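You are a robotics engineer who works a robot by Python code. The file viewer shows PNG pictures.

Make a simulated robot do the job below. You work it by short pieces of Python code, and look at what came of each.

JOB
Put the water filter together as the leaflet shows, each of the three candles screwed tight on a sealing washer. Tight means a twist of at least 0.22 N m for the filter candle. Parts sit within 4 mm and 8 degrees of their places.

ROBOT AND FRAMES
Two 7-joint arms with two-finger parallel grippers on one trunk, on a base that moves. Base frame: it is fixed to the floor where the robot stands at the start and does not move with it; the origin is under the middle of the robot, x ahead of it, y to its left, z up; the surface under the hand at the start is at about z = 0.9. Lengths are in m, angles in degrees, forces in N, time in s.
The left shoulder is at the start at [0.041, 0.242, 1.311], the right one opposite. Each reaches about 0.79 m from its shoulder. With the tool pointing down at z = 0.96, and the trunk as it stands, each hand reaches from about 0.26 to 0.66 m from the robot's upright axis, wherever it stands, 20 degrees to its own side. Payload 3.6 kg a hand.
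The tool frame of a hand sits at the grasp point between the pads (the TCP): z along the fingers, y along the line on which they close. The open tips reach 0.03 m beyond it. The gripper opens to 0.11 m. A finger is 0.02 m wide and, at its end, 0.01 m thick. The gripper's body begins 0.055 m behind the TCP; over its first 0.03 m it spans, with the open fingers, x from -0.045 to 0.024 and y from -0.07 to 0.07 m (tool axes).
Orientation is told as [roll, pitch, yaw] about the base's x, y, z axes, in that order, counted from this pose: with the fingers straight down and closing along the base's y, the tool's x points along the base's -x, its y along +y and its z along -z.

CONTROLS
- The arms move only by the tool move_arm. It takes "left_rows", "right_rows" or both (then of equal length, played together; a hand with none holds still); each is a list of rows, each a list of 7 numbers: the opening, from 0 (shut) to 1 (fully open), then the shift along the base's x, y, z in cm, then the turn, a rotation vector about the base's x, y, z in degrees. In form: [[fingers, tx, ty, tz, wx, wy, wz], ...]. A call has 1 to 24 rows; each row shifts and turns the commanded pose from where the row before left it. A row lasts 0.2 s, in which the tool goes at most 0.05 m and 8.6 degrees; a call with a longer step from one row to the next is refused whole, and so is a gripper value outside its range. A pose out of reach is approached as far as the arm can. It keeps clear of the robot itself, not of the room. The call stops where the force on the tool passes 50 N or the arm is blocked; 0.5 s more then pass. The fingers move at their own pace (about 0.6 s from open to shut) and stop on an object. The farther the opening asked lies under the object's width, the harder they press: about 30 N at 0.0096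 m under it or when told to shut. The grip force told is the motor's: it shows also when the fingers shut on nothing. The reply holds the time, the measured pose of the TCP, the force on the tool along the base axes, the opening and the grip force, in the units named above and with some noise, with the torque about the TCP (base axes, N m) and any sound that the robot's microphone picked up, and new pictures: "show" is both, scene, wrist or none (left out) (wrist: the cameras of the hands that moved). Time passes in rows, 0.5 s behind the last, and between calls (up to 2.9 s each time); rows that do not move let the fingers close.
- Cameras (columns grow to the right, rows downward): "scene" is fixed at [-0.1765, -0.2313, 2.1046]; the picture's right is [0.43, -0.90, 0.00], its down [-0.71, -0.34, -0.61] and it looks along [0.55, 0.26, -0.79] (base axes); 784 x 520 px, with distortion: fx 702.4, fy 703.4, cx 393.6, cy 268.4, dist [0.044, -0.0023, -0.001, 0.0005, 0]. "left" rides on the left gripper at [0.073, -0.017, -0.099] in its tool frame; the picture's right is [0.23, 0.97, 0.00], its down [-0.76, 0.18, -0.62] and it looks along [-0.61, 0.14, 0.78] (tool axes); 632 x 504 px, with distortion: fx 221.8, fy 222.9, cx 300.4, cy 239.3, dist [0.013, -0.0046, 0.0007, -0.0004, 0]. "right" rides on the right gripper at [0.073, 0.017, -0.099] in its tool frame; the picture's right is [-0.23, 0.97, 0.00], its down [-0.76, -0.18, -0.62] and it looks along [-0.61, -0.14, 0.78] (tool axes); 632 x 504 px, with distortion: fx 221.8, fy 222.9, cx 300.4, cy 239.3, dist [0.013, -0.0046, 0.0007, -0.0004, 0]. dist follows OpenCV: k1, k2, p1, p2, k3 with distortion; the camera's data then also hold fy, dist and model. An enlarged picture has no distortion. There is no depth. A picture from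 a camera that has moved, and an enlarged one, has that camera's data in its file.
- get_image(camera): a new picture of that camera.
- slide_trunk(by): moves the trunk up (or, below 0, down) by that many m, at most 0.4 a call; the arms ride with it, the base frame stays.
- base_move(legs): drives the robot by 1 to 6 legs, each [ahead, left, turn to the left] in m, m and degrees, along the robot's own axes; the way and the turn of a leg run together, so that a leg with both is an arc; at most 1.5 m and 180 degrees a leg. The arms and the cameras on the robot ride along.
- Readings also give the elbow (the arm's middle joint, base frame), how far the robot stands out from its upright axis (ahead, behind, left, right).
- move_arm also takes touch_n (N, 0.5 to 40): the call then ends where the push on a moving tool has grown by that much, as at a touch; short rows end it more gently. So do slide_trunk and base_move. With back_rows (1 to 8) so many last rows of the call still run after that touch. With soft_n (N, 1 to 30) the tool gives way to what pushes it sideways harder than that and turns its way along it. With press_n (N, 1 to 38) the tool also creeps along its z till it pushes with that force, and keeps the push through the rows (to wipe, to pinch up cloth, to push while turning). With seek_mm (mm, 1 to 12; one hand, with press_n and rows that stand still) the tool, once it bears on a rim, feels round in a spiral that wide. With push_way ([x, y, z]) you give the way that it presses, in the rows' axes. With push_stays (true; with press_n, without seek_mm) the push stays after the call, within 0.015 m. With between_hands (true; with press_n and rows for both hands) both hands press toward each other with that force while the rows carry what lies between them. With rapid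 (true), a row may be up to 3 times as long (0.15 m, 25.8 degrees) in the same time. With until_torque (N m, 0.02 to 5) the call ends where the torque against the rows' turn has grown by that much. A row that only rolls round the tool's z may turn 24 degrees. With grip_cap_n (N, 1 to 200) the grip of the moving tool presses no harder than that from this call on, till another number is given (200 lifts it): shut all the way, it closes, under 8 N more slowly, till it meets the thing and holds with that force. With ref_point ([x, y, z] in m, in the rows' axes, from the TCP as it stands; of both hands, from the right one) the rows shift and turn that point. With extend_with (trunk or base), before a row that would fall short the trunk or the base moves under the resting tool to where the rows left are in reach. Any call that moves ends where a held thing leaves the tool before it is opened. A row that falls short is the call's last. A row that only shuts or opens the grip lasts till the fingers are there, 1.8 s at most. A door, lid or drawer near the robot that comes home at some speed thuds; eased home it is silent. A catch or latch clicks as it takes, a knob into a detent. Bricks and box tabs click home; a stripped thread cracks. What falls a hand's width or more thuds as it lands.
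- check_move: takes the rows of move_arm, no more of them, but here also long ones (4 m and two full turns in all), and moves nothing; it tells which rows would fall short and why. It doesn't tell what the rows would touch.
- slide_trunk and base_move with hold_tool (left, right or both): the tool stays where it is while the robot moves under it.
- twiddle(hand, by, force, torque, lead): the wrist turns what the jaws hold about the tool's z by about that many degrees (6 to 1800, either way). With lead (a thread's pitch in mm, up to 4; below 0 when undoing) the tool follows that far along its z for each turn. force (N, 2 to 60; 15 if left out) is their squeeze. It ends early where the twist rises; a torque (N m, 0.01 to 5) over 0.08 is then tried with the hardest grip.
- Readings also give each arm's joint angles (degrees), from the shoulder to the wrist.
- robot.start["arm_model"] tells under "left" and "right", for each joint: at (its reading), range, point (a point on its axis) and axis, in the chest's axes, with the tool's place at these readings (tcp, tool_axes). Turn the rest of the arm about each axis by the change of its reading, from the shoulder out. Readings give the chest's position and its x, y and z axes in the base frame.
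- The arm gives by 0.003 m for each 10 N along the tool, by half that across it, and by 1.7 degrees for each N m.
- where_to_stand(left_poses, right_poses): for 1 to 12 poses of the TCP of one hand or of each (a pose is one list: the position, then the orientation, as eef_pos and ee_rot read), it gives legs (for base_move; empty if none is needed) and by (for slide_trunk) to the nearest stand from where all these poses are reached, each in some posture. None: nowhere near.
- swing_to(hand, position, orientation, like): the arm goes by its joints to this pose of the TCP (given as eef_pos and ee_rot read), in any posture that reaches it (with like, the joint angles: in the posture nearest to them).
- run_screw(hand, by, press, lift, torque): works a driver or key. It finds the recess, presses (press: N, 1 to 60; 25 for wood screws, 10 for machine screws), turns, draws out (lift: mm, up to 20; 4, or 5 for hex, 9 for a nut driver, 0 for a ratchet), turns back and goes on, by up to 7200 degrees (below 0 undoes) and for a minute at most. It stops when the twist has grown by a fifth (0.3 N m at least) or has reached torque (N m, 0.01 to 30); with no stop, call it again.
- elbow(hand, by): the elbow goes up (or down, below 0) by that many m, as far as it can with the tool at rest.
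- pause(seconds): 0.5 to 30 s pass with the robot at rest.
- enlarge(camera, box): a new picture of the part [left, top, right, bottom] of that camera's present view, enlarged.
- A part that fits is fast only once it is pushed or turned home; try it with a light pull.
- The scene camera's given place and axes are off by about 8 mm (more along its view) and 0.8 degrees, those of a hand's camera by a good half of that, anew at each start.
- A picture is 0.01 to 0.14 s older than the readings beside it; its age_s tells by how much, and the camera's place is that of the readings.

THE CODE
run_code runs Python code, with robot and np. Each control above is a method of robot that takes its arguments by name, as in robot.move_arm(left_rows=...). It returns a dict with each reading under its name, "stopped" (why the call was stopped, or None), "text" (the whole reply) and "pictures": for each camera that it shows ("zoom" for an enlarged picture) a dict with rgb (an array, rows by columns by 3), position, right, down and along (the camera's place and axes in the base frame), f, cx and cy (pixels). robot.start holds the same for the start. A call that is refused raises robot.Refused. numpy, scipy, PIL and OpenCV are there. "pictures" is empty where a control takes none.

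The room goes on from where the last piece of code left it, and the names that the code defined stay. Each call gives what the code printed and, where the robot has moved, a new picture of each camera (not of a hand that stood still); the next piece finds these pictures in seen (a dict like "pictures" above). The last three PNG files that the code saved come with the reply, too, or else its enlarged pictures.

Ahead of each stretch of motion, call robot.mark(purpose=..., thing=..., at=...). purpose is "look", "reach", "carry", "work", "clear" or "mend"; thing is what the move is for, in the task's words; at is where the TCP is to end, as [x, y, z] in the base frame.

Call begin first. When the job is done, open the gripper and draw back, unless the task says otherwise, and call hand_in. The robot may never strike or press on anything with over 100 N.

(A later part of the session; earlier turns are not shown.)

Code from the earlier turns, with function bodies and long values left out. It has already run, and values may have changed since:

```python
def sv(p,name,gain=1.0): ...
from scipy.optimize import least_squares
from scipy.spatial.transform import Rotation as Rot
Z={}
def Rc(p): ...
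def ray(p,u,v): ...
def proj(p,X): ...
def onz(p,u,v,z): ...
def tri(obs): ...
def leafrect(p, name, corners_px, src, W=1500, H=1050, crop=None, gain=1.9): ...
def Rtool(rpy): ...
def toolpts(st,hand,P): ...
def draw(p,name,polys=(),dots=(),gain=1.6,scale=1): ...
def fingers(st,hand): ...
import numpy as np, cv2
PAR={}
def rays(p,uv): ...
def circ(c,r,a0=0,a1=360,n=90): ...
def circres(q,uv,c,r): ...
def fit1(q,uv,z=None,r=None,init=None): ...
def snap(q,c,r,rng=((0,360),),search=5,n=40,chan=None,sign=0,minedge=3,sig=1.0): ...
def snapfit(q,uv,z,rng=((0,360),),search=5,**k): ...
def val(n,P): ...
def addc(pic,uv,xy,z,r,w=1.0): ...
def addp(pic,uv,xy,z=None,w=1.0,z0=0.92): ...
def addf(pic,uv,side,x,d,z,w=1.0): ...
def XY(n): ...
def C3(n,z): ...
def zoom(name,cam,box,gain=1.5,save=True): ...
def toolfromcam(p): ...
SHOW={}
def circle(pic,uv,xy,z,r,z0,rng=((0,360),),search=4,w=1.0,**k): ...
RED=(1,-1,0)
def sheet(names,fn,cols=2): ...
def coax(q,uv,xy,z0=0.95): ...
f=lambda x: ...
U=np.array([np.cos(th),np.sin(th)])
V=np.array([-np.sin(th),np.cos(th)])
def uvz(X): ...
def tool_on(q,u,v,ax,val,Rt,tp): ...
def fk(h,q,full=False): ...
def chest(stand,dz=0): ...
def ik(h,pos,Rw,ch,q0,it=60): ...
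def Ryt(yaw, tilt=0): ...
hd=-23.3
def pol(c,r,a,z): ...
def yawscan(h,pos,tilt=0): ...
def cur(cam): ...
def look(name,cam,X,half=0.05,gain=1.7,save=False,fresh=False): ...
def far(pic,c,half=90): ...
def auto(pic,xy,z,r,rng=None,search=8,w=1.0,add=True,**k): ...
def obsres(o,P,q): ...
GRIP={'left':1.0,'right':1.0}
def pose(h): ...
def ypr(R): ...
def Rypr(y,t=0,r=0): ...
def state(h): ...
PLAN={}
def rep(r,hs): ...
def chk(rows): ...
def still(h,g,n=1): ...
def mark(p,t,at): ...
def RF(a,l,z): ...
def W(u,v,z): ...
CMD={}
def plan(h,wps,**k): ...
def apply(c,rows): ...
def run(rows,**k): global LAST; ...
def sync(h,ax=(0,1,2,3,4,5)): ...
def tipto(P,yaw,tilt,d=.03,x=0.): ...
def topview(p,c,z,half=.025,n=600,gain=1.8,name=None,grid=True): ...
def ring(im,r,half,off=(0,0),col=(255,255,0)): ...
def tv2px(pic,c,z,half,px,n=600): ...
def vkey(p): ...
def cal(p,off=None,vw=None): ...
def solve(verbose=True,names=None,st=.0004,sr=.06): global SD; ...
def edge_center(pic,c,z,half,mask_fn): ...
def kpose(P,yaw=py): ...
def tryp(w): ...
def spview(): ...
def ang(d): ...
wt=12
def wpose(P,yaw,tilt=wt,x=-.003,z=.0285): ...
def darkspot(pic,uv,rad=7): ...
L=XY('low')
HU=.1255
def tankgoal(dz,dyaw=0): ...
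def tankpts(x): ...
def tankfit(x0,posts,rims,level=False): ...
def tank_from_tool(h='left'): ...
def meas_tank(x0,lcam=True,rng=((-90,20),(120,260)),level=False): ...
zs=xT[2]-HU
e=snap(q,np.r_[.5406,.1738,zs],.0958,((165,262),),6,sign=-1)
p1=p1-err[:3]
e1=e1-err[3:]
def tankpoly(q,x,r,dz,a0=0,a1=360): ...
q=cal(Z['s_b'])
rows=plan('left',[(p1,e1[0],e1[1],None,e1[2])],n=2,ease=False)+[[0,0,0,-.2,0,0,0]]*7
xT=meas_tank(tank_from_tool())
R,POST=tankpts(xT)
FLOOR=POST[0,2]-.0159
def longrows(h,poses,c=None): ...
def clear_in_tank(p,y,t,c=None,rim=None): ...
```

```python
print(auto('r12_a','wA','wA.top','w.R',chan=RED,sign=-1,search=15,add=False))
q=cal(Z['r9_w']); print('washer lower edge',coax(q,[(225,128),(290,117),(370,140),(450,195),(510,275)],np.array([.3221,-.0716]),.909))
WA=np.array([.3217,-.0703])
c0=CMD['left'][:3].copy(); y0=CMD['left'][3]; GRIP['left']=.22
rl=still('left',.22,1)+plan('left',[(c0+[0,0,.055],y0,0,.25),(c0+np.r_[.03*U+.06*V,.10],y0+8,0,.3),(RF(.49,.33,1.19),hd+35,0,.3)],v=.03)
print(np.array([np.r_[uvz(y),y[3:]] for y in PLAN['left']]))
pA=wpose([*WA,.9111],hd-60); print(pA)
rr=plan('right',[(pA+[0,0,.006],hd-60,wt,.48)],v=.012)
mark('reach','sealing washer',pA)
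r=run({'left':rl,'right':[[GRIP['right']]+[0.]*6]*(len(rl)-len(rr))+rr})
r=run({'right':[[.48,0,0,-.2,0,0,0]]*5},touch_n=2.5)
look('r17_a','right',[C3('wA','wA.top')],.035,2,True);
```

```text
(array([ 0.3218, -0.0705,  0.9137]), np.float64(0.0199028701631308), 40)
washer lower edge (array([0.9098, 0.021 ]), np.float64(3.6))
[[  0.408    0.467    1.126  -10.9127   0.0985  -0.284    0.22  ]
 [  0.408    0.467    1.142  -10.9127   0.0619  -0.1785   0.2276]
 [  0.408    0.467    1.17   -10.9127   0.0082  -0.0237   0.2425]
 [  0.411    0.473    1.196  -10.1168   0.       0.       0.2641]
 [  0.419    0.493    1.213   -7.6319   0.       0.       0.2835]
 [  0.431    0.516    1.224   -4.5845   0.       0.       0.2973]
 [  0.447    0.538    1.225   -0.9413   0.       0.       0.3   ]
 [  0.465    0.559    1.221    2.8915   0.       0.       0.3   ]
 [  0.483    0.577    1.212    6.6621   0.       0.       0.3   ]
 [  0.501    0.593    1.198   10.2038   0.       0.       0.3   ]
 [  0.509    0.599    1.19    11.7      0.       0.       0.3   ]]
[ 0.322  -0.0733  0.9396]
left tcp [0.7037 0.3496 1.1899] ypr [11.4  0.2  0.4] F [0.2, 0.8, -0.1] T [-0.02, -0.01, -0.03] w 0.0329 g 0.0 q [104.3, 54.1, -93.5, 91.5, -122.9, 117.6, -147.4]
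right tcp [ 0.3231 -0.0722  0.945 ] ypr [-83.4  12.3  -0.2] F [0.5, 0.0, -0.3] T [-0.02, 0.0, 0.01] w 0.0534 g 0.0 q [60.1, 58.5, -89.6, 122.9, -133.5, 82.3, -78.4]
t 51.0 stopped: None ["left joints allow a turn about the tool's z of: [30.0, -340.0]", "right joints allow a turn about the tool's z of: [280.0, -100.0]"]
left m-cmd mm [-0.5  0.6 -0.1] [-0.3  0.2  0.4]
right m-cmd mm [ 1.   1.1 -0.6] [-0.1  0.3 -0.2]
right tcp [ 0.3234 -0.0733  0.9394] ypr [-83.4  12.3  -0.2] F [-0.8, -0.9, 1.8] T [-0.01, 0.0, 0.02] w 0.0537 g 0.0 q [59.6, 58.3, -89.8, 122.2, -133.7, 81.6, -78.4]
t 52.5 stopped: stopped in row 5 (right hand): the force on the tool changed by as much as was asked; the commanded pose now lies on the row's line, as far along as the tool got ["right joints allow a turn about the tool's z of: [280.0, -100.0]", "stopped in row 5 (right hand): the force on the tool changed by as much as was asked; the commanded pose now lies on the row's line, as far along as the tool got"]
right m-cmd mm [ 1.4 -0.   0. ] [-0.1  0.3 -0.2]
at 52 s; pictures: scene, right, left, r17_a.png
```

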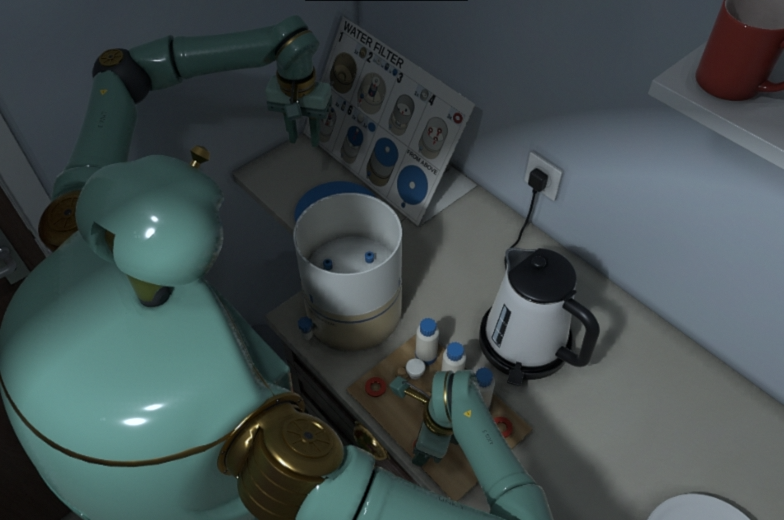

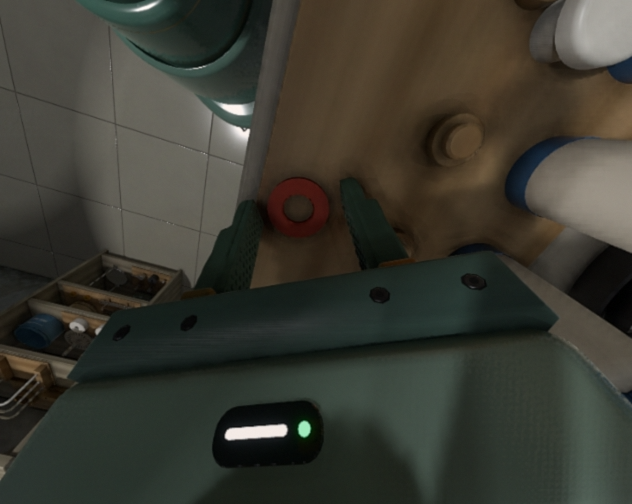

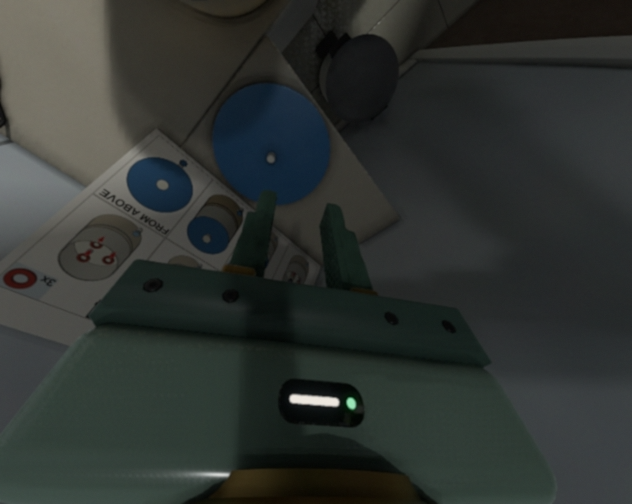

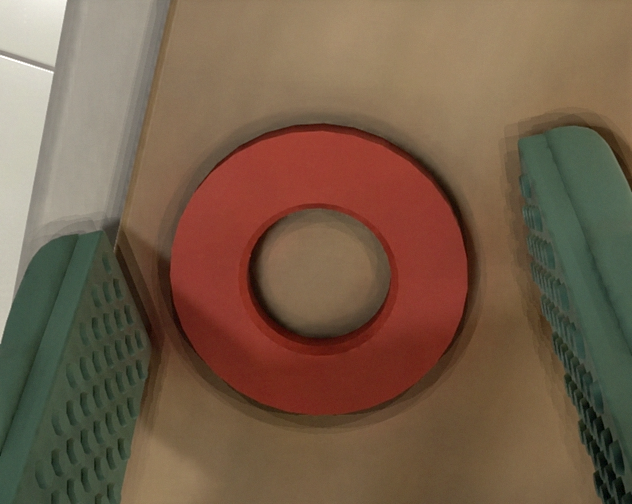

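```python
r=run({'right':[[.40,-.05,0,.08,0,0,0]]+still('right',.32,1)})
def washer_in_hand(name,z0=None,guess=None):
    tp,Rt=pose('right')
    c0=tp+Rt@(guess if guess is not None else np.array([-.0025,0,.026]))
    look(name,'right',[c0],.03); q=cal(Z[name])
    a=ypr(Rt)[0]
    e,c,rr=snapfit(q,proj(q,circ(c0,.0199,0,300,6)),c0[2],((a-50,a+50),),16,chan=RED,sign=-1,n=24)
    e1=snap(q,c0,.0199,((a-55,a+55),),20,30,chan=RED,sign=-1)
    e2=snap(q,c0-[0,0,.005],.0199,((a+125,a+235),),20,30,chan=RED,sign=-1)
    def F(x): return np.r_[circres(q,e1,x,.01995),circres(q,e2,x-[0,0,WTH],.01995)]
    s=least_squares(F,c0,loss='cauchy',x_scale=.001); c=s.x
    SHOW[name]=[e1,e2]; off=Rt.T@(c-tp); print('washer top',c,'in tool',off,'res',np.round(np.median(np.abs(s.fun)),2)); return off
WTH=.005
woff=washer_in_hand('r18_a'); sheet(['r18_a'],'a.png',1)
```

```text
right tcp [ 0.3217 -0.0728  0.9408] ypr [-83.4  12.2  -0.3] F [-1.1, -0.1, -0.3] T [0.0, -0.02, 0.03] w 0.0389 g 10.6 q [59.6, 58.4, -89.8, 122.4, -133.7, 81.7, -78.4]
t 53.4 stopped: None ["right joints allow a turn about the tool's z of: [280.0, -100.0]"]
right m-cmd mm [0.2 0.5 0.6] [-0.1  0.2 -0.3]
washer top [ 0.3213 -0.0712  0.9142] in tool [-0.004  -0.0001  0.0263] res 0.43
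at 53 s; pictures: scene, right, a.png
```

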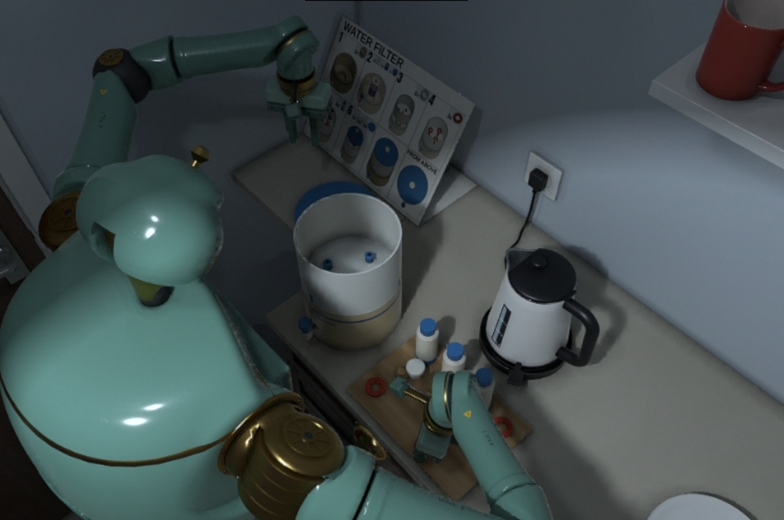

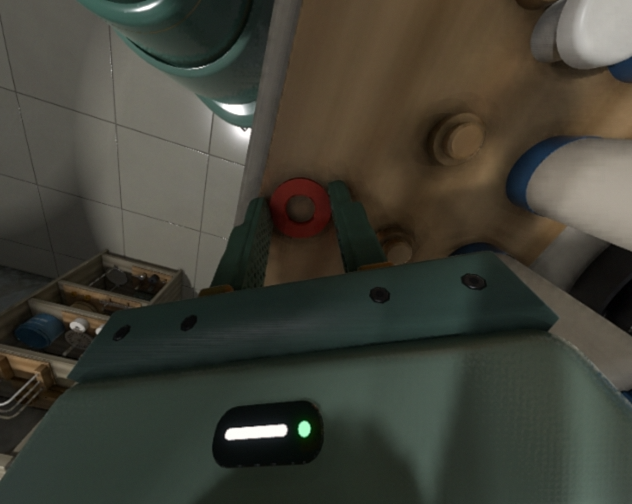

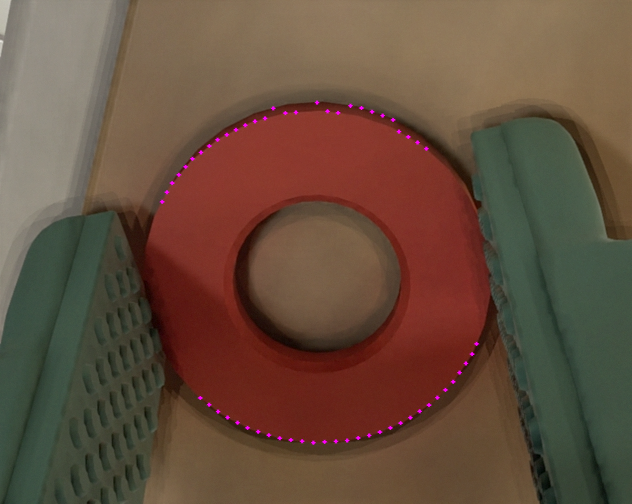

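```python
def washer_in_hand(name,guess):
    tp,Rt=pose('right'); c0=tp+Rt@guess
    look(name,'right',[c0],.03); q=cal(Z[name]); a=ypr(Rt)[0]; c=c0
    for se in(18,5):
        e=snap(q,c,.01995,((a-55,a+55),(a+120,a+150),(a+210,a+240)),se,48,chan=RED,sign=-1)
        s=least_squares(lambda x: np.r_[circres(q,e,x,.01995),(x[2]-c0[2])/.0015],c,loss='cauchy',x_scale=.001); c=s.x
    SHOW[name]=[e]; off=Rt.T@(c-tp); print('washer top',c,'in tool',off,'res',np.round(np.median(np.abs(s.fun)),2)); return off
woff=washer_in_hand('r18_a',woff)
def wgoal(P,y,t=wt): return np.array(P)-Ryt(y,t)@woff
y1=-83.3; P1=POST[1]
mark('carry','sealing washer',wgoal([*P1[:2],FLOOR+.005],y1))
c0=CMD['right'][:3].copy()
rows=plan('right',[(c0+[0,0,.06],y1,wt,None),(wgoal(W(.35,.15,1.13),y1),y1,wt,None),(wgoal(W(.385,.30,1.19),y1),y1,wt,None),(wgoal([*P1[:2],1.155],y1),y1,wt,None),(wgoal([*P1[:2],P1[2]+.024],y1),y1,wt,None)])
print(np.array([np.r_[uvz(y[:3]+Ryt(*y[3:5])@woff),clear_in_tank(y[:3],y[3],y[4])] for y in PLAN['right']])); chk({'right':rows})
```

```text
washer top [ 0.3214 -0.0709  0.9148] in tool [-0.0036 -0.      0.0259] res 0.28
[[ 0.323   0.061   0.914  -0.3281]
 [ 0.323   0.061   0.938  -0.3281]
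 [ 0.323   0.062   0.977  -0.328 ]
 [ 0.326   0.069   1.015  -0.3204]
 [ 0.331   0.084   1.05   -0.299 ]
 [ 0.337   0.105   1.082   1.    ]
 [ 0.344   0.13    1.112   1.    ]
 [ 0.352   0.159   1.137   1.    ]
 [ 0.361   0.191   1.157   1.    ]
 [ 0.369   0.226   1.173   1.    ]
 [ 0.377   0.262   1.185   1.    ]
 [ 0.385   0.3     1.19    1.    ]
 [ 0.391   0.338   1.187   1.    ]
 [ 0.397   0.376   1.179   1.    ]
 [ 0.402   0.411   1.163   1.    ]
 [ 0.403   0.416   1.126   1.    ]
 [ 0.403   0.416   1.087   1.    ]
 [ 0.403   0.416   1.069   0.0336]]
{'right': 17} every row is in reach
at 53 s; pictures: scene, 278_zoom.png
```

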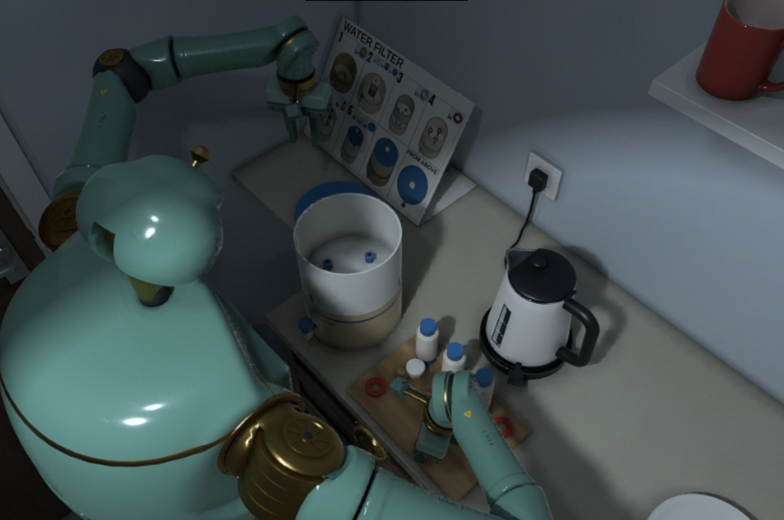

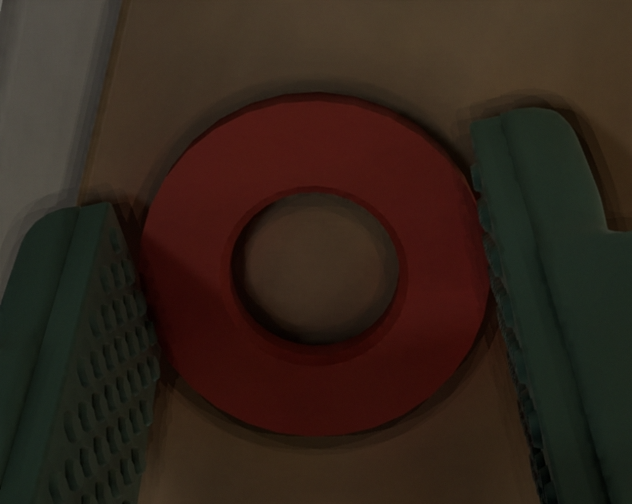

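```python
r=run({'right':rows})
def postview(i,name='r_p'):
    tp,Rt=pose('right'); w=tp+Rt@woff
    look(name,'right',[w,POST[i]],.03); q=cal(Z[name])
    draw(q,'a.png',[proj(q,circ(w,.01995)),proj(q,circ(POST[i],.0088)),proj(q,circ(POST[i],.004))],gain=2.2,scale=1.5)
    return q,w
woff2=washer_in_hand('r19_a',woff)
q,w=postview(1)
```

```text
right tcp [0.5352 0.2199 1.0952] ypr [-83.4  12.2   0. ] F [-0.2, -0.5, 0.8] T [0.02, 0.01, -0.03] w 0.0389 g 10.8 q [84.4, -6.9, -85.6, 77.6, -123.7, 100.5, -67.0]
t 57.4 stopped: None ["right joints allow a turn about the tool's z of: [260.0, -110.0]"]
right m-cmd mm [ 0.6 -0.7  0. ] [-0.1  0.2  0. ]
washer top [0.535  0.2218 1.0687] in tool [-0.0038 -0.0001  0.0262] res 0.2
at 57 s; pictures: scene, right, a.png
```

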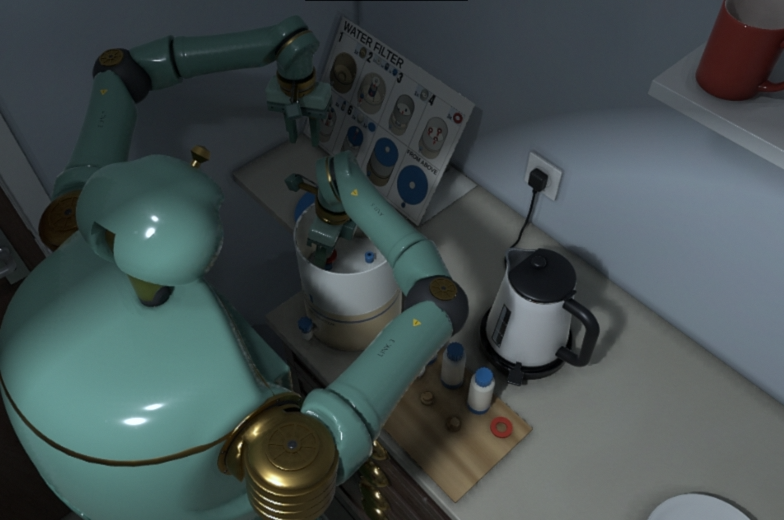

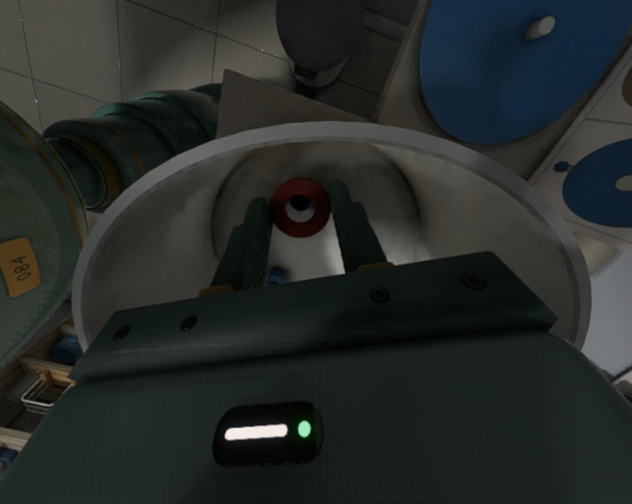

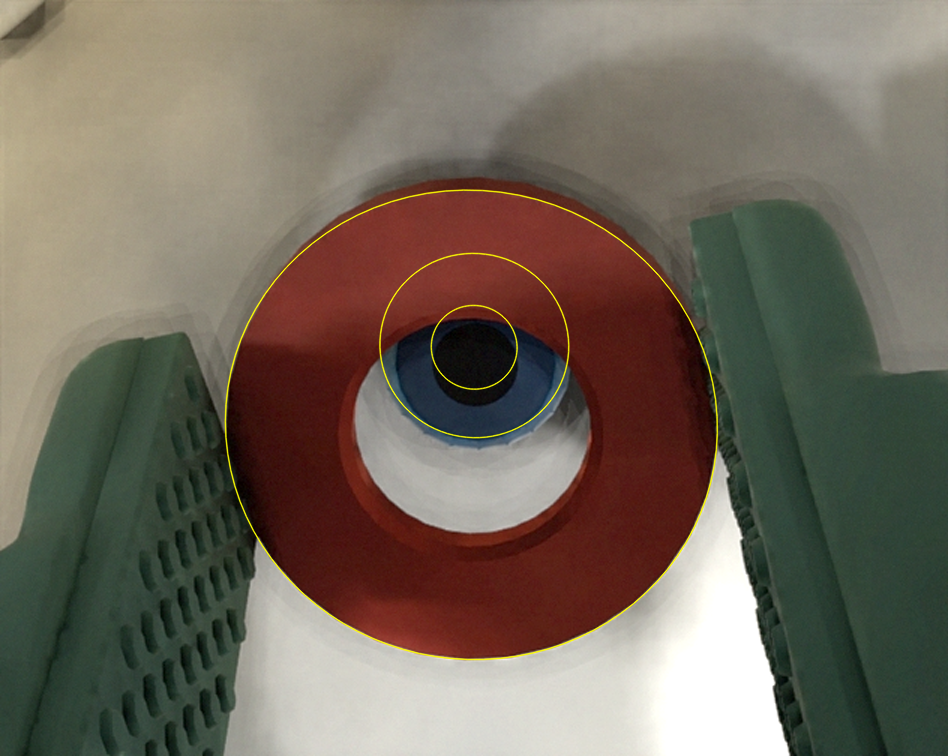

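```python
woff=woff2
def lower_washer(i,px,y):
    q=cal(Z['r_p']); P=onz(q,(px[0]+.5)/1.5-.5,(px[1]+.5)/1.5-.5,POST[i,2]); tp,Rt=pose('right'); w=tp+Rt@woff; d=P-w; print('post',P,'shift',d)
    g=GRIP['right']; dz=(POST[i,2]+.005+.003)-w[2]
    rows=[[g,d[0]*100,d[1]*100,dz*50,0,0,0],[g,0,0,dz*50,0,0,0]]+[[g,0,0,-.35,0,0,0]]*7
    r=run({'right':rows},touch_n=2.5); tp,Rt=pose('right'); print('washer top',tp+Rt@woff,'floor',FLOOR); return P
Pm1=lower_washer(1,(475,364),y1)
q,w=postview(1)
```

```text
post [0.5344 0.2209 1.0451] shift [-0.0006 -0.0009 -0.0236]
right tcp [0.5346 0.2205 1.0603] ypr [-83.5  12.2  -0. ] F [-1.0, -0.5, 2.0] T [0.01, 0.0, 0.03] w 0.0389 g 10.8 q [81.0, -6.9, -87.9, 76.4, -124.8, 97.0, -66.7]
t 60.0 stopped: stopped in row 9 (right hand): the force on the tool changed by as much as was asked; the commanded pose now lies on the row's line, as far along as the tool got ["right joints allow a turn about the tool's z of: [260.0, -110.0]", "stopped in row 9 (right hand): the force on the tool changed by as much as was asked; the commanded pose now lies on the row's line, as far along as the tool got"]
right m-cmd mm [0.5 0.7 0. ] [-0.2  0.2 -0. ]
washer top [0.5343 0.2223 1.0339] floor 1.0292262765497535
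at 60 s; pictures: scene, right, a.png
```

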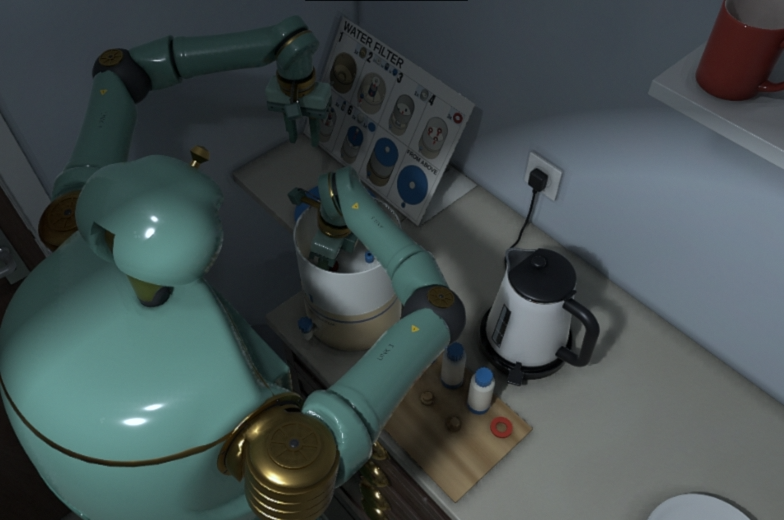

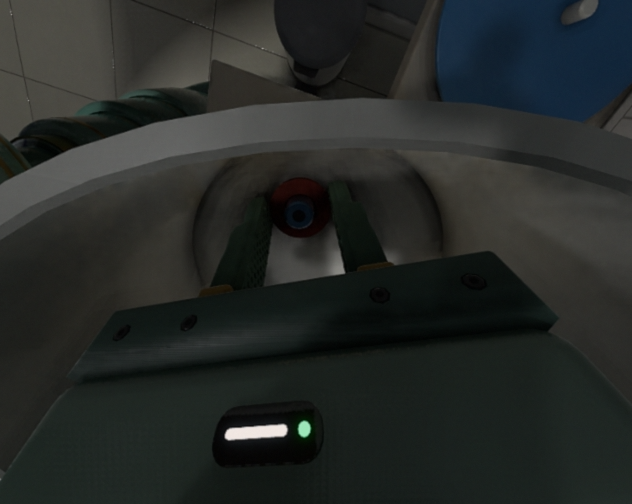

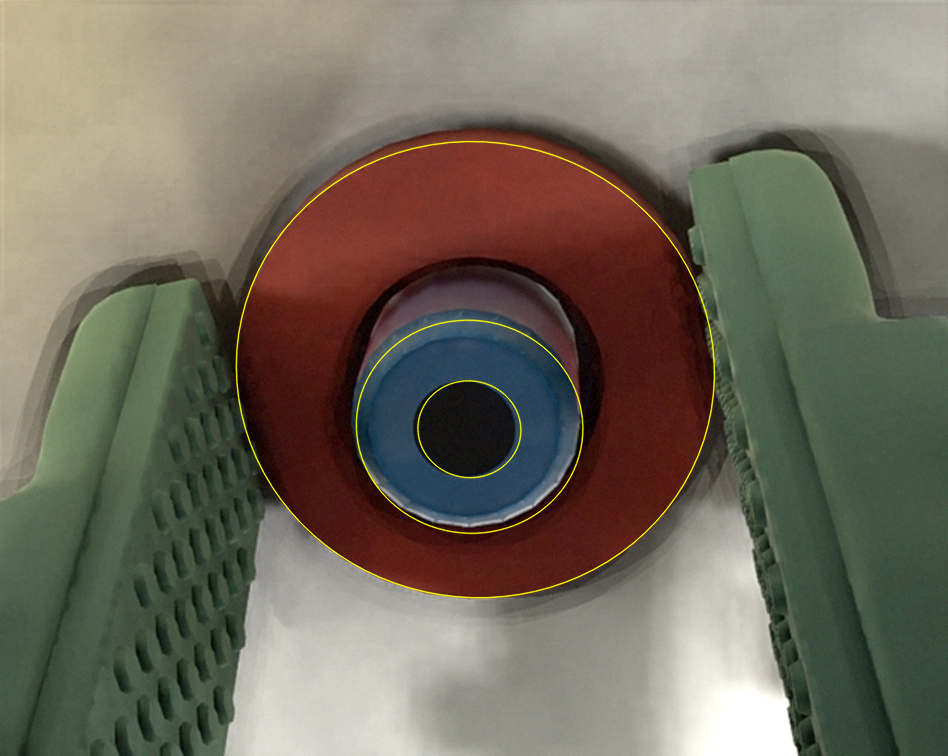

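```python
q=cal(Z['s2_ket'])
kc,kr=fit1(q,[(952-784,305),(1100-784,437),(1200-784,405),(1252-784,320),(965-784,350)],z=.905); print('kettle base',uvz(kc),kr)
print('lever',[uvz(onz(q,u-784,v,.93)) for u,v in((1048,452),(1083,457),(1076,385))],'handle',[uvz(onz(q,u-784,v,z)) for u,v,z in((1332,270,1.06),(1290,392,.96),(1200,350,.96))])
print('top',coax(q,[(1043-784,100),(1130-784,190),(1200-784,185),(1260-784,115)],kc[:2],1.1))
WC=XY('wC'); yC=hd-110
def handpts(p,y,t,w=.055):
    R=Ryt(y,t); body=[[x,s,z] for x in np.linspace(-.045,.024,4) for s in np.linspace(-.057,.057,7) for z in(-.055,-.09,-.125)]
    cam=[[x,s,z] for x in(.058,.098) for s in(-.005,.04) for z in(-.085,-.125)]
    wr=[[.048*np.cos(a),.048*np.sin(a),z] for a in np.linspace(0,6.28,10) for z in(-.14,-.18,-.23)]
    fin=[[x,s*(w/2+d),z] for x in(-.012,.012) for s in(-1,1) for d,z in((.011,.03),(.018,0),(.02,-.05))]
    return p+np.array(body+cam+wr+fin)@R.T
CYL={'c1':(XY('candle1_top'),.022,1.017),'c2':(XY('candle2_top'),.022,1.017),'c3':(XY('candle3_top'),.022,1.017),'kettle':(kc[:2],.082,1.12),'stack':(L,.097,1.149),'knob':(XY('lidknob'),.018,.935)}
def clearance(Y,skip=(),w=.055):
    out={}
    for y in np.atleast_2d(Y):
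        X=handpts(y[:3],y[3],y[4],w)
        for n,(c,rr,top) in CYL.items():
            if n in skip: continue
            rad=np.linalg.norm(X[:,:2]-c,axis=1); d=np.maximum(rad-rr,X[:,2]-top)
            if n=='stack': d=np.maximum(np.abs(rad-.0945)-.0027,X[:,2]-top)
            out[n]=min(out.get(n,9),round(float(d.min()),4))
    return out
pC=wpose([*WC,.9111],yC); print(clearance(np.r_[pC,yC,wt]))
c0=CMD['right'][:3].copy(); GRIP['right']=.44
rowsC=still('right',.44,1)+plan('right',[(c0+[0,0,.125],y1,wt,.46),(wpose(W(.40,.30,1.19),y1-10),y1-10,wt,.48),(wpose(W(.43,.08,1.10),yC+8),yC+8,wt,.5),(wpose([*WC,1.0],yC),yC,wt,.5),(wpose([*WC,.945],yC),yC,wt,.5)])
print(np.array([np.r_[uvz(y),y[3]] for y in PLAN['right']])); print(clearance(PLAN['right'])); chk({'right':rowsC})
```

```text
kettle base [0.632 0.091 0.905] 0.0922308919151362
lever [array([0.519, 0.037, 0.93 ]), array([0.531, 0.021, 0.93 ]), array([0.564, 0.055, 0.93 ])] handle [array([ 0.651, -0.029,  1.06 ]), array([ 0.635, -0.04 ,  0.96 ]), array([0.619, 0.013, 0.96 ])]
top (array([1.109 , 0.0587]), np.float64(3.5))
{'c1': 0.0178, 'c2': 0.0385, 'c3': 0.1072, 'kettle': 0.0414, 'stack': 0.2141, 'knob': 0.1097}
[[   0.404     0.413     1.06    -83.3   ]
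 [   0.404     0.413     1.083   -83.3   ]
 [   0.404     0.413     1.121   -83.3   ]
 [   0.404     0.413     1.159   -83.3   ]
 [   0.403     0.406     1.194   -83.815 ]
 [   0.402     0.371     1.208   -86.6321]
 [   0.401     0.334     1.215   -89.7878]
 [   0.401     0.296     1.218   -93.3932]
 [   0.404     0.259     1.215   -98.0318]
 [   0.407     0.222     1.205  -103.3713]
 [   0.411     0.187     1.192  -108.9444]
 [   0.416     0.153     1.175  -114.4288]
 [   0.421     0.12      1.157  -119.5391]
 [   0.427     0.089     1.137  -123.9268]
 [   0.434     0.058     1.115  -127.2343]
 [   0.441     0.03      1.091  -129.9742]
 [   0.448     0.005     1.064  -132.2053]
 [   0.451    -0.008     1.029  -133.3   ]
 [   0.451    -0.008     0.991  -133.3   ]
 [   0.451    -0.008     0.974  -133.3   ]]
{'c1': 0.0226, 'c2': 0.06, 'c3': 0.0927, 'kettle': 0.0414, 'stack': 0.0065, 'knob': 0.1277}
{'right': 20} every row is in reach
at 60 s; pictures: scene
```

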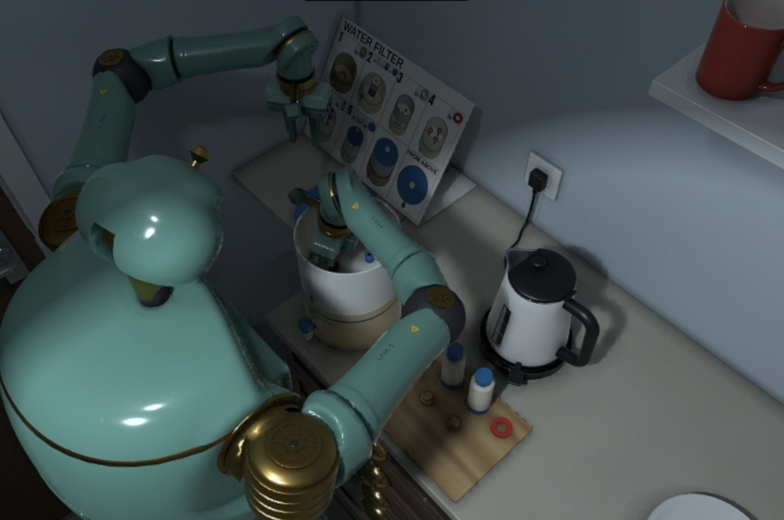

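```python
ZG=.9406
pC=wpose([*WC,.9111],yC); pC[2]=ZG
mark('reach','sealing washer',pC)
rows=still('right',.44,1)+plan('right',[(c0+[0,0,.125],y1,wt,.46),(wpose(W(.40,.30,1.19),y1-10),y1-10,wt,.48),(wpose(W(.43,.08,1.10),yC+8),yC+8,wt,.5),(wpose([*WC,1.0],yC),yC,wt,.5),(pC+[0,0,.006],yC,wt,.48)])+[[.48,0,0,-.4,0,0,0],[.48,0,0,-.2,0,0,0]]
r=run({'right':rows})
tp,Rt=pose('right'); washer_in_hand('r20_a',Rt.T@(np.r_[WC,.9137]-tp)); look('s20','scene',[POST.mean(0)],.07); sheet(['r20_a','s20'],'a.png')
```

```text
right tcp [ 0.4119 -0.1864  0.941 ] ypr [-133.5   12.2   -0. ] F [-0.4, -0.5, -0.1] T [0.0, -0.01, -0.05] w 0.053 g 0.0 q [59.4, 58.1, -79.9, 101.4, -127.0, 75.8, -48.4]
t 64.7 stopped: None ["right joints allow a turn about the tool's z of: [250.0, -130.0]"]
right m-cmd mm [ 0.6 -0.9  0.4] [-0.2  0.2 -0. ]
washer top [ 0.4142 -0.1839  0.9135] in tool [-0.0025 -0.0001  0.0276] res 0.24
at 65 s; pictures: scene, right, a.png
```

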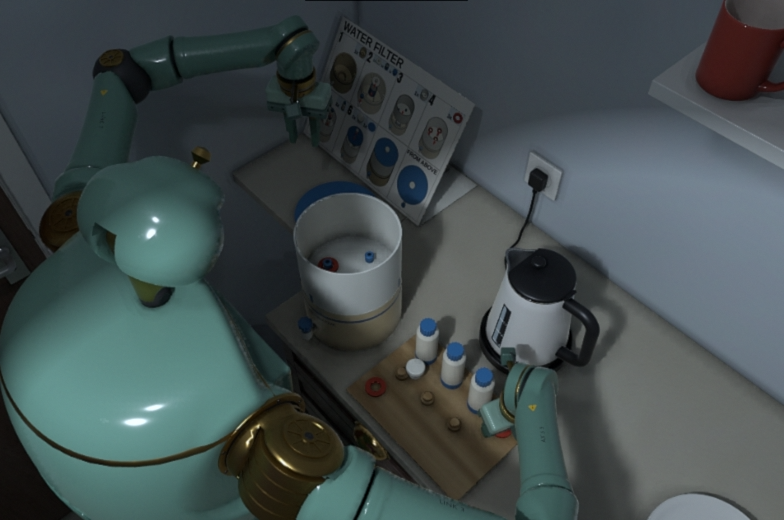

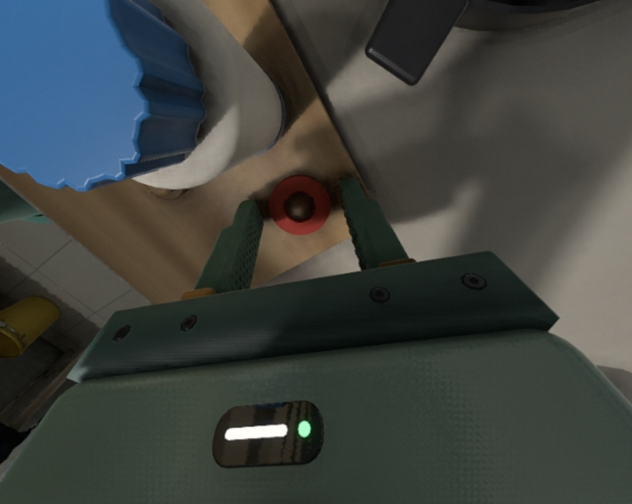

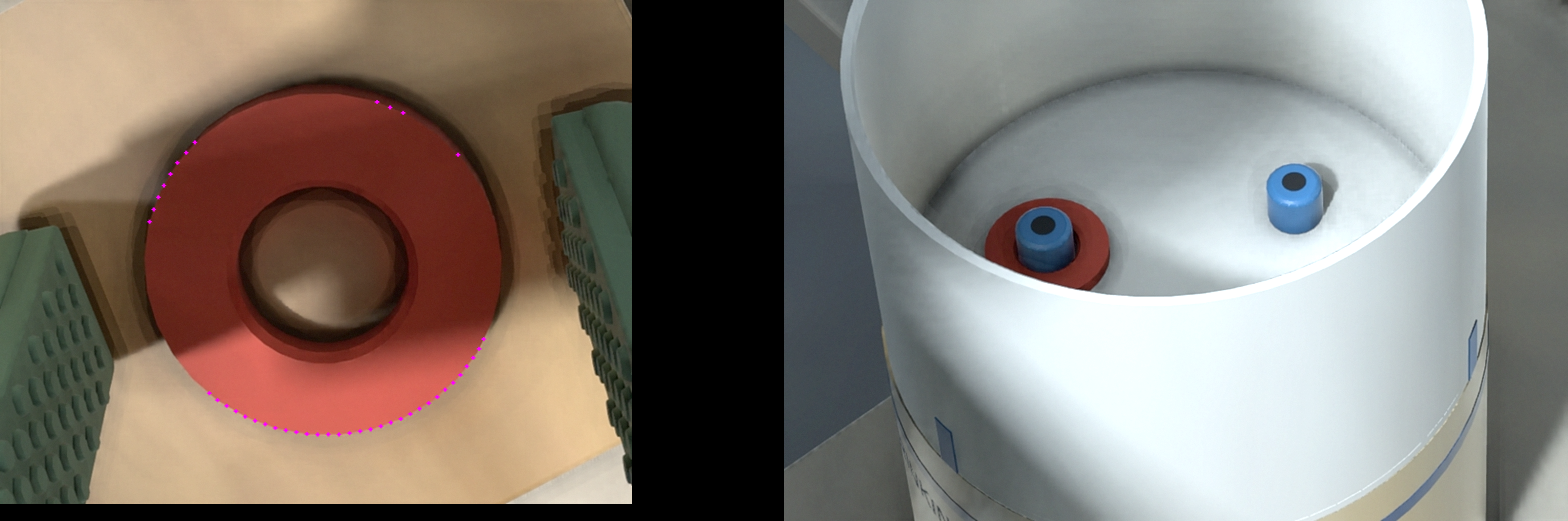

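```python
tp,Rt=pose('right'); dx=Rt[:,0]*.0008
r=run({'right':[[.42,dx[0]*100,dx[1]*100,-.09,0,0,0]]+still('right',.32,1)})
woff=washer_in_hand('r21_a',np.array([-.0033,0,.0266]))
y0_=-203.3; P0=POST[0]
c0=CMD['right'][:3].copy()
rows=plan('right',[(c0+[0,0,.085],yC,wt,None),(wgoal(W(.45,.06,1.10),yC-12),yC-12,wt,None),(wgoal(W(.455,.27,1.192),y0_+18),y0_+18,wt,None),(wgoal([*P0[:2],1.158],y0_),y0_,wt,None),(wgoal([*P0[:2],P0[2]+.02],y0_),y0_,wt,None)])
print(np.array([np.r_[uvz(y[:3]+Ryt(*y[3:5])@woff),y[3]] for y in PLAN['right']])); print(clearance(PLAN['right'],w=.04)); chk({'right':rows})
```

```text
right tcp [ 0.4124 -0.1841  0.9394] ypr [-133.5   12.1    0. ] F [0.6, 0.0, -0.4] T [0.03, 0.01, 0.01] w 0.0388 g 11.8 q [59.4, 57.9, -80.0, 101.3, -127.1, 75.8, -48.2]
t 65.2 stopped: None ["right joints allow a turn about the tool's z of: [250.0, -130.0]"]
right m-cmd mm [ 0.6  0.9 -0.3] [-0.2  0.1  0. ]
washer top [ 0.4144 -0.182   0.9125] in tool [-0.0028  0.      0.0269] res 0.25
[[   0.452    -0.004     0.913  -133.3   ]
 [   0.452    -0.004     0.936  -133.3   ]
 [   0.452    -0.004     0.974  -133.3   ]
 [   0.452    -0.003     1.012  -133.6307]
 [   0.452     0.013     1.047  -136.5406]
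 [   0.451     0.037     1.077  -140.9171]
 [   0.45      0.064     1.104  -146.1008]
 [   0.45      0.095     1.126  -151.9473]
 [   0.449     0.127     1.147  -158.2203]
 [   0.45      0.161     1.164  -164.7875]
 [   0.45      0.196     1.178  -171.5755]
 [   0.452     0.233     1.188  -178.5095]
 [   0.455     0.271     1.192  -185.4374]
 [   0.461     0.308     1.188  -191.9752]
 [   0.467     0.344     1.179  -198.1583]
 [   0.473     0.375     1.159  -203.2864]
 [   0.473     0.375     1.121  -203.3   ]
 [   0.473     0.375     1.082  -203.3   ]
 [   0.473     0.375     1.065  -203.3   ]]
{'c1': 0.0179, 'c2': 0.0379, 'c3': 0.0866, 'kettle': 0.0402, 'stack': 0.012, 'knob': 0.1092}
{'right': 18} every row is in reach
at 65 s; pictures: scene, right, 314_zoom.png
```

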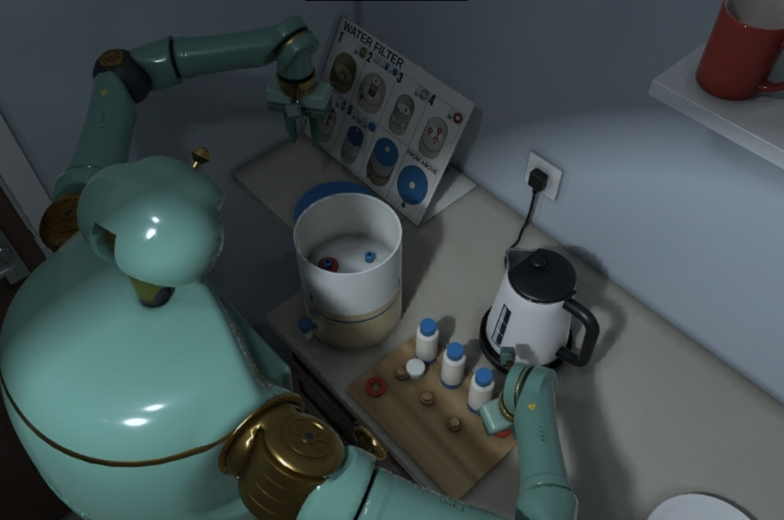

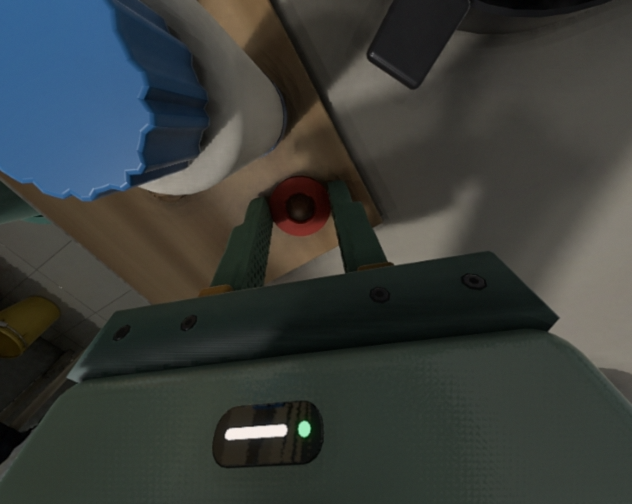

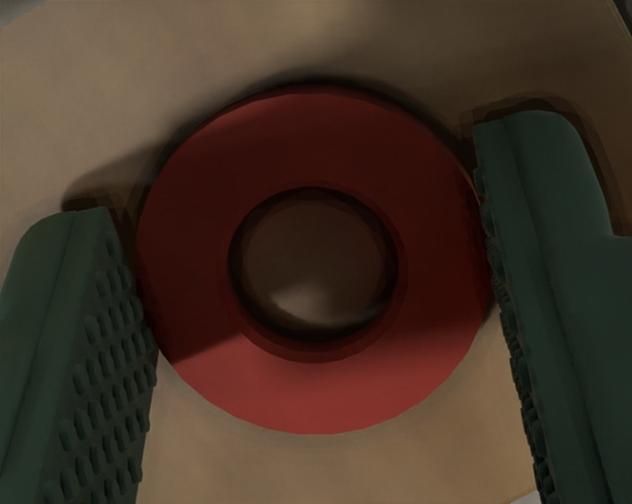

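```python
mark('carry','sealing washer',wgoal([*P0[:2],FLOOR+.005],y0_))
r=run({'right':rows})
woff=washer_in_hand('r19_a',woff)
q,w=postview(0)
```

```text
right tcp [0.5811 0.1578 1.0928] ypr [-203.4   12.    -0. ] F [-0.1, -0.2, 0.4] T [0.0, 0.0, 0.02] w 0.0391 g 11.5 q [87.5, -6.3, -88.9, 76.9, -142.6, 108.0, 48.9]
t 69.3 stopped: None ["right joints allow a turn about the tool's z of: [130.0, -230.0]"]
right m-cmd mm [ 0.6 -0.5  0.8] [-0.1  0.  -0. ]
washer top [0.5838 0.1567 1.066 ] in tool [-0.0028 -0.      0.0268] res 0.19
at 69 s; pictures: scene, right, a.png
```

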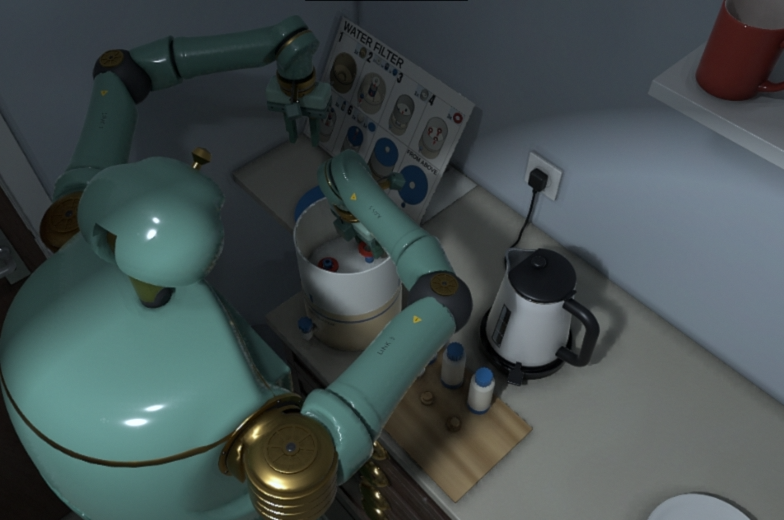

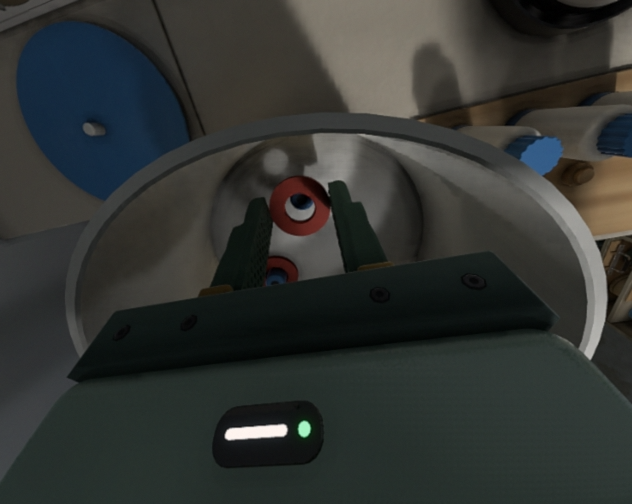

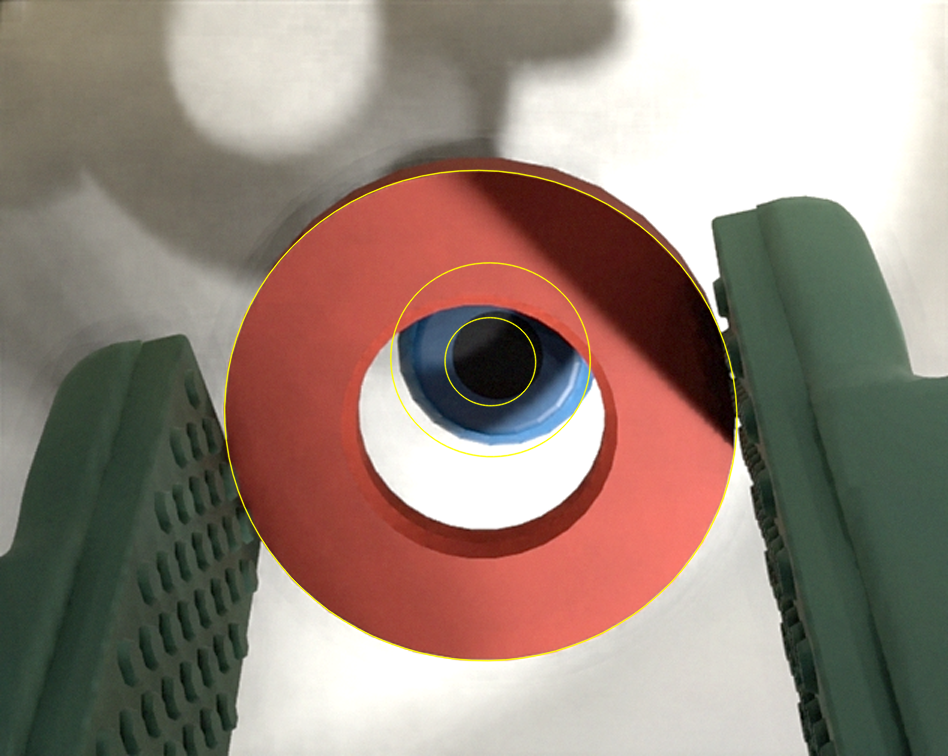

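```python
Pm0=lower_washer(0,(498,355),y0_)
q,w=postview(0)
WB=XY('wB'); yB=hd-210
pB=wpose([*WB,.9111],yB); pB[2]=.940; print(clearance(np.r_[pB,yB,wt]))
c0=CMD['right'][:3].copy(); g=GRIP['right']; GRIP['right']=.44
rowsB=still('right',.44,1)+plan('right',[(c0+[0,0,.125],y0_,wt,.46),(wpose(W(.42,.29,1.188),y0_-8),y0_-8,wt,.48),(wpose(W(.35,.205,1.14),yB+6),yB+6,wt,.5),(wpose([*WB,1.04],yB),yB,wt,.5),(pB+[0,0,.006],yB,wt,.48)])+[[.48,0,0,-.4,0,0,0],[.48,0,0,-.2,0,0,0]]
print(np.array([np.r_[uvz(y),y[3]] for y in PLAN['right']])); print([clearance(y)['stack'] for y in PLAN['right']],clearance(PLAN['right'])); chk({'right':rowsB})
```

```text
post [0.5832 0.1563 1.0451] shift [-0.0006 -0.0005 -0.0209]
right tcp [0.5803 0.1576 1.0616] ypr [-203.4   12.     0. ] F [-0.1, -1.0, -1.2] T [0.01, 0.01, -0.02] w 0.0391 g 11.8 q [85.1, -6.4, -92.5, 75.7, -141.4, 102.7, 51.6]
t 71.8 stopped: stopped in row 9 (right hand): the force on the tool changed by as much as was asked; the commanded pose now lies on the row's line, as far along as the tool got ["right joints allow a turn about the tool's z of: [130.0, -230.0]", "stopped in row 9 (right hand): the force on the tool changed by as much as was asked; the commanded pose now lies on the row's line, as far along as the tool got"]
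right m-cmd mm [ 0.5 -0.3  0. ] [-0.1 -0.   0. ]
washer top [0.583  0.1565 1.0348] floor 1.0292262765497535
{'c1': 0.0873, 'c2': 0.0493, 'c3': 0.0318, 'kettle': 0.1594, 'stack': 0.0331, 'knob': 0.0518}
[[   0.47      0.374     1.062  -203.3   ]
 [   0.47      0.374     1.085  -203.3   ]
 [   0.47      0.374     1.123  -203.3   ]
 [   0.47      0.374     1.162  -203.3   ]
 [   0.466     0.367     1.196  -203.9136]
 [   0.447     0.336     1.209  -206.6008]
 [   0.426     0.304     1.216  -209.7257]
 [   0.404     0.273     1.214  -213.7583]
 [   0.381     0.244     1.204  -218.4741]
 [   0.359     0.218     1.187  -223.6413]
 [   0.345     0.206     1.155  -228.8349]
 [   0.339     0.209     1.117  -231.7192]
 [   0.336     0.211     1.079  -233.2059]
 [   0.336     0.211     1.04   -233.3   ]
 [   0.336     0.211     1.002  -233.3   ]
 [   0.336     0.211     0.963  -233.3   ]
 [   0.336     0.211     0.946  -233.3   ]]
[0.0078, 0.0118, 0.019, 0.019, 0.0206, 0.0283, 0.0347, 0.0335, 0.0233, 0.0356, 0.046, 0.0344, 0.0334, 0.0331, 0.0331, 0.0331, 0.0331] {'c1': 0.0873, 'c2': 0.0493, 'c3': 0.0325, 'kettle': 0.1493, 'stack': 0.0078, 'knob': 0.0518}
{'right': 19} every row is in reach
at 72 s; pictures: scene, right, a.png
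```

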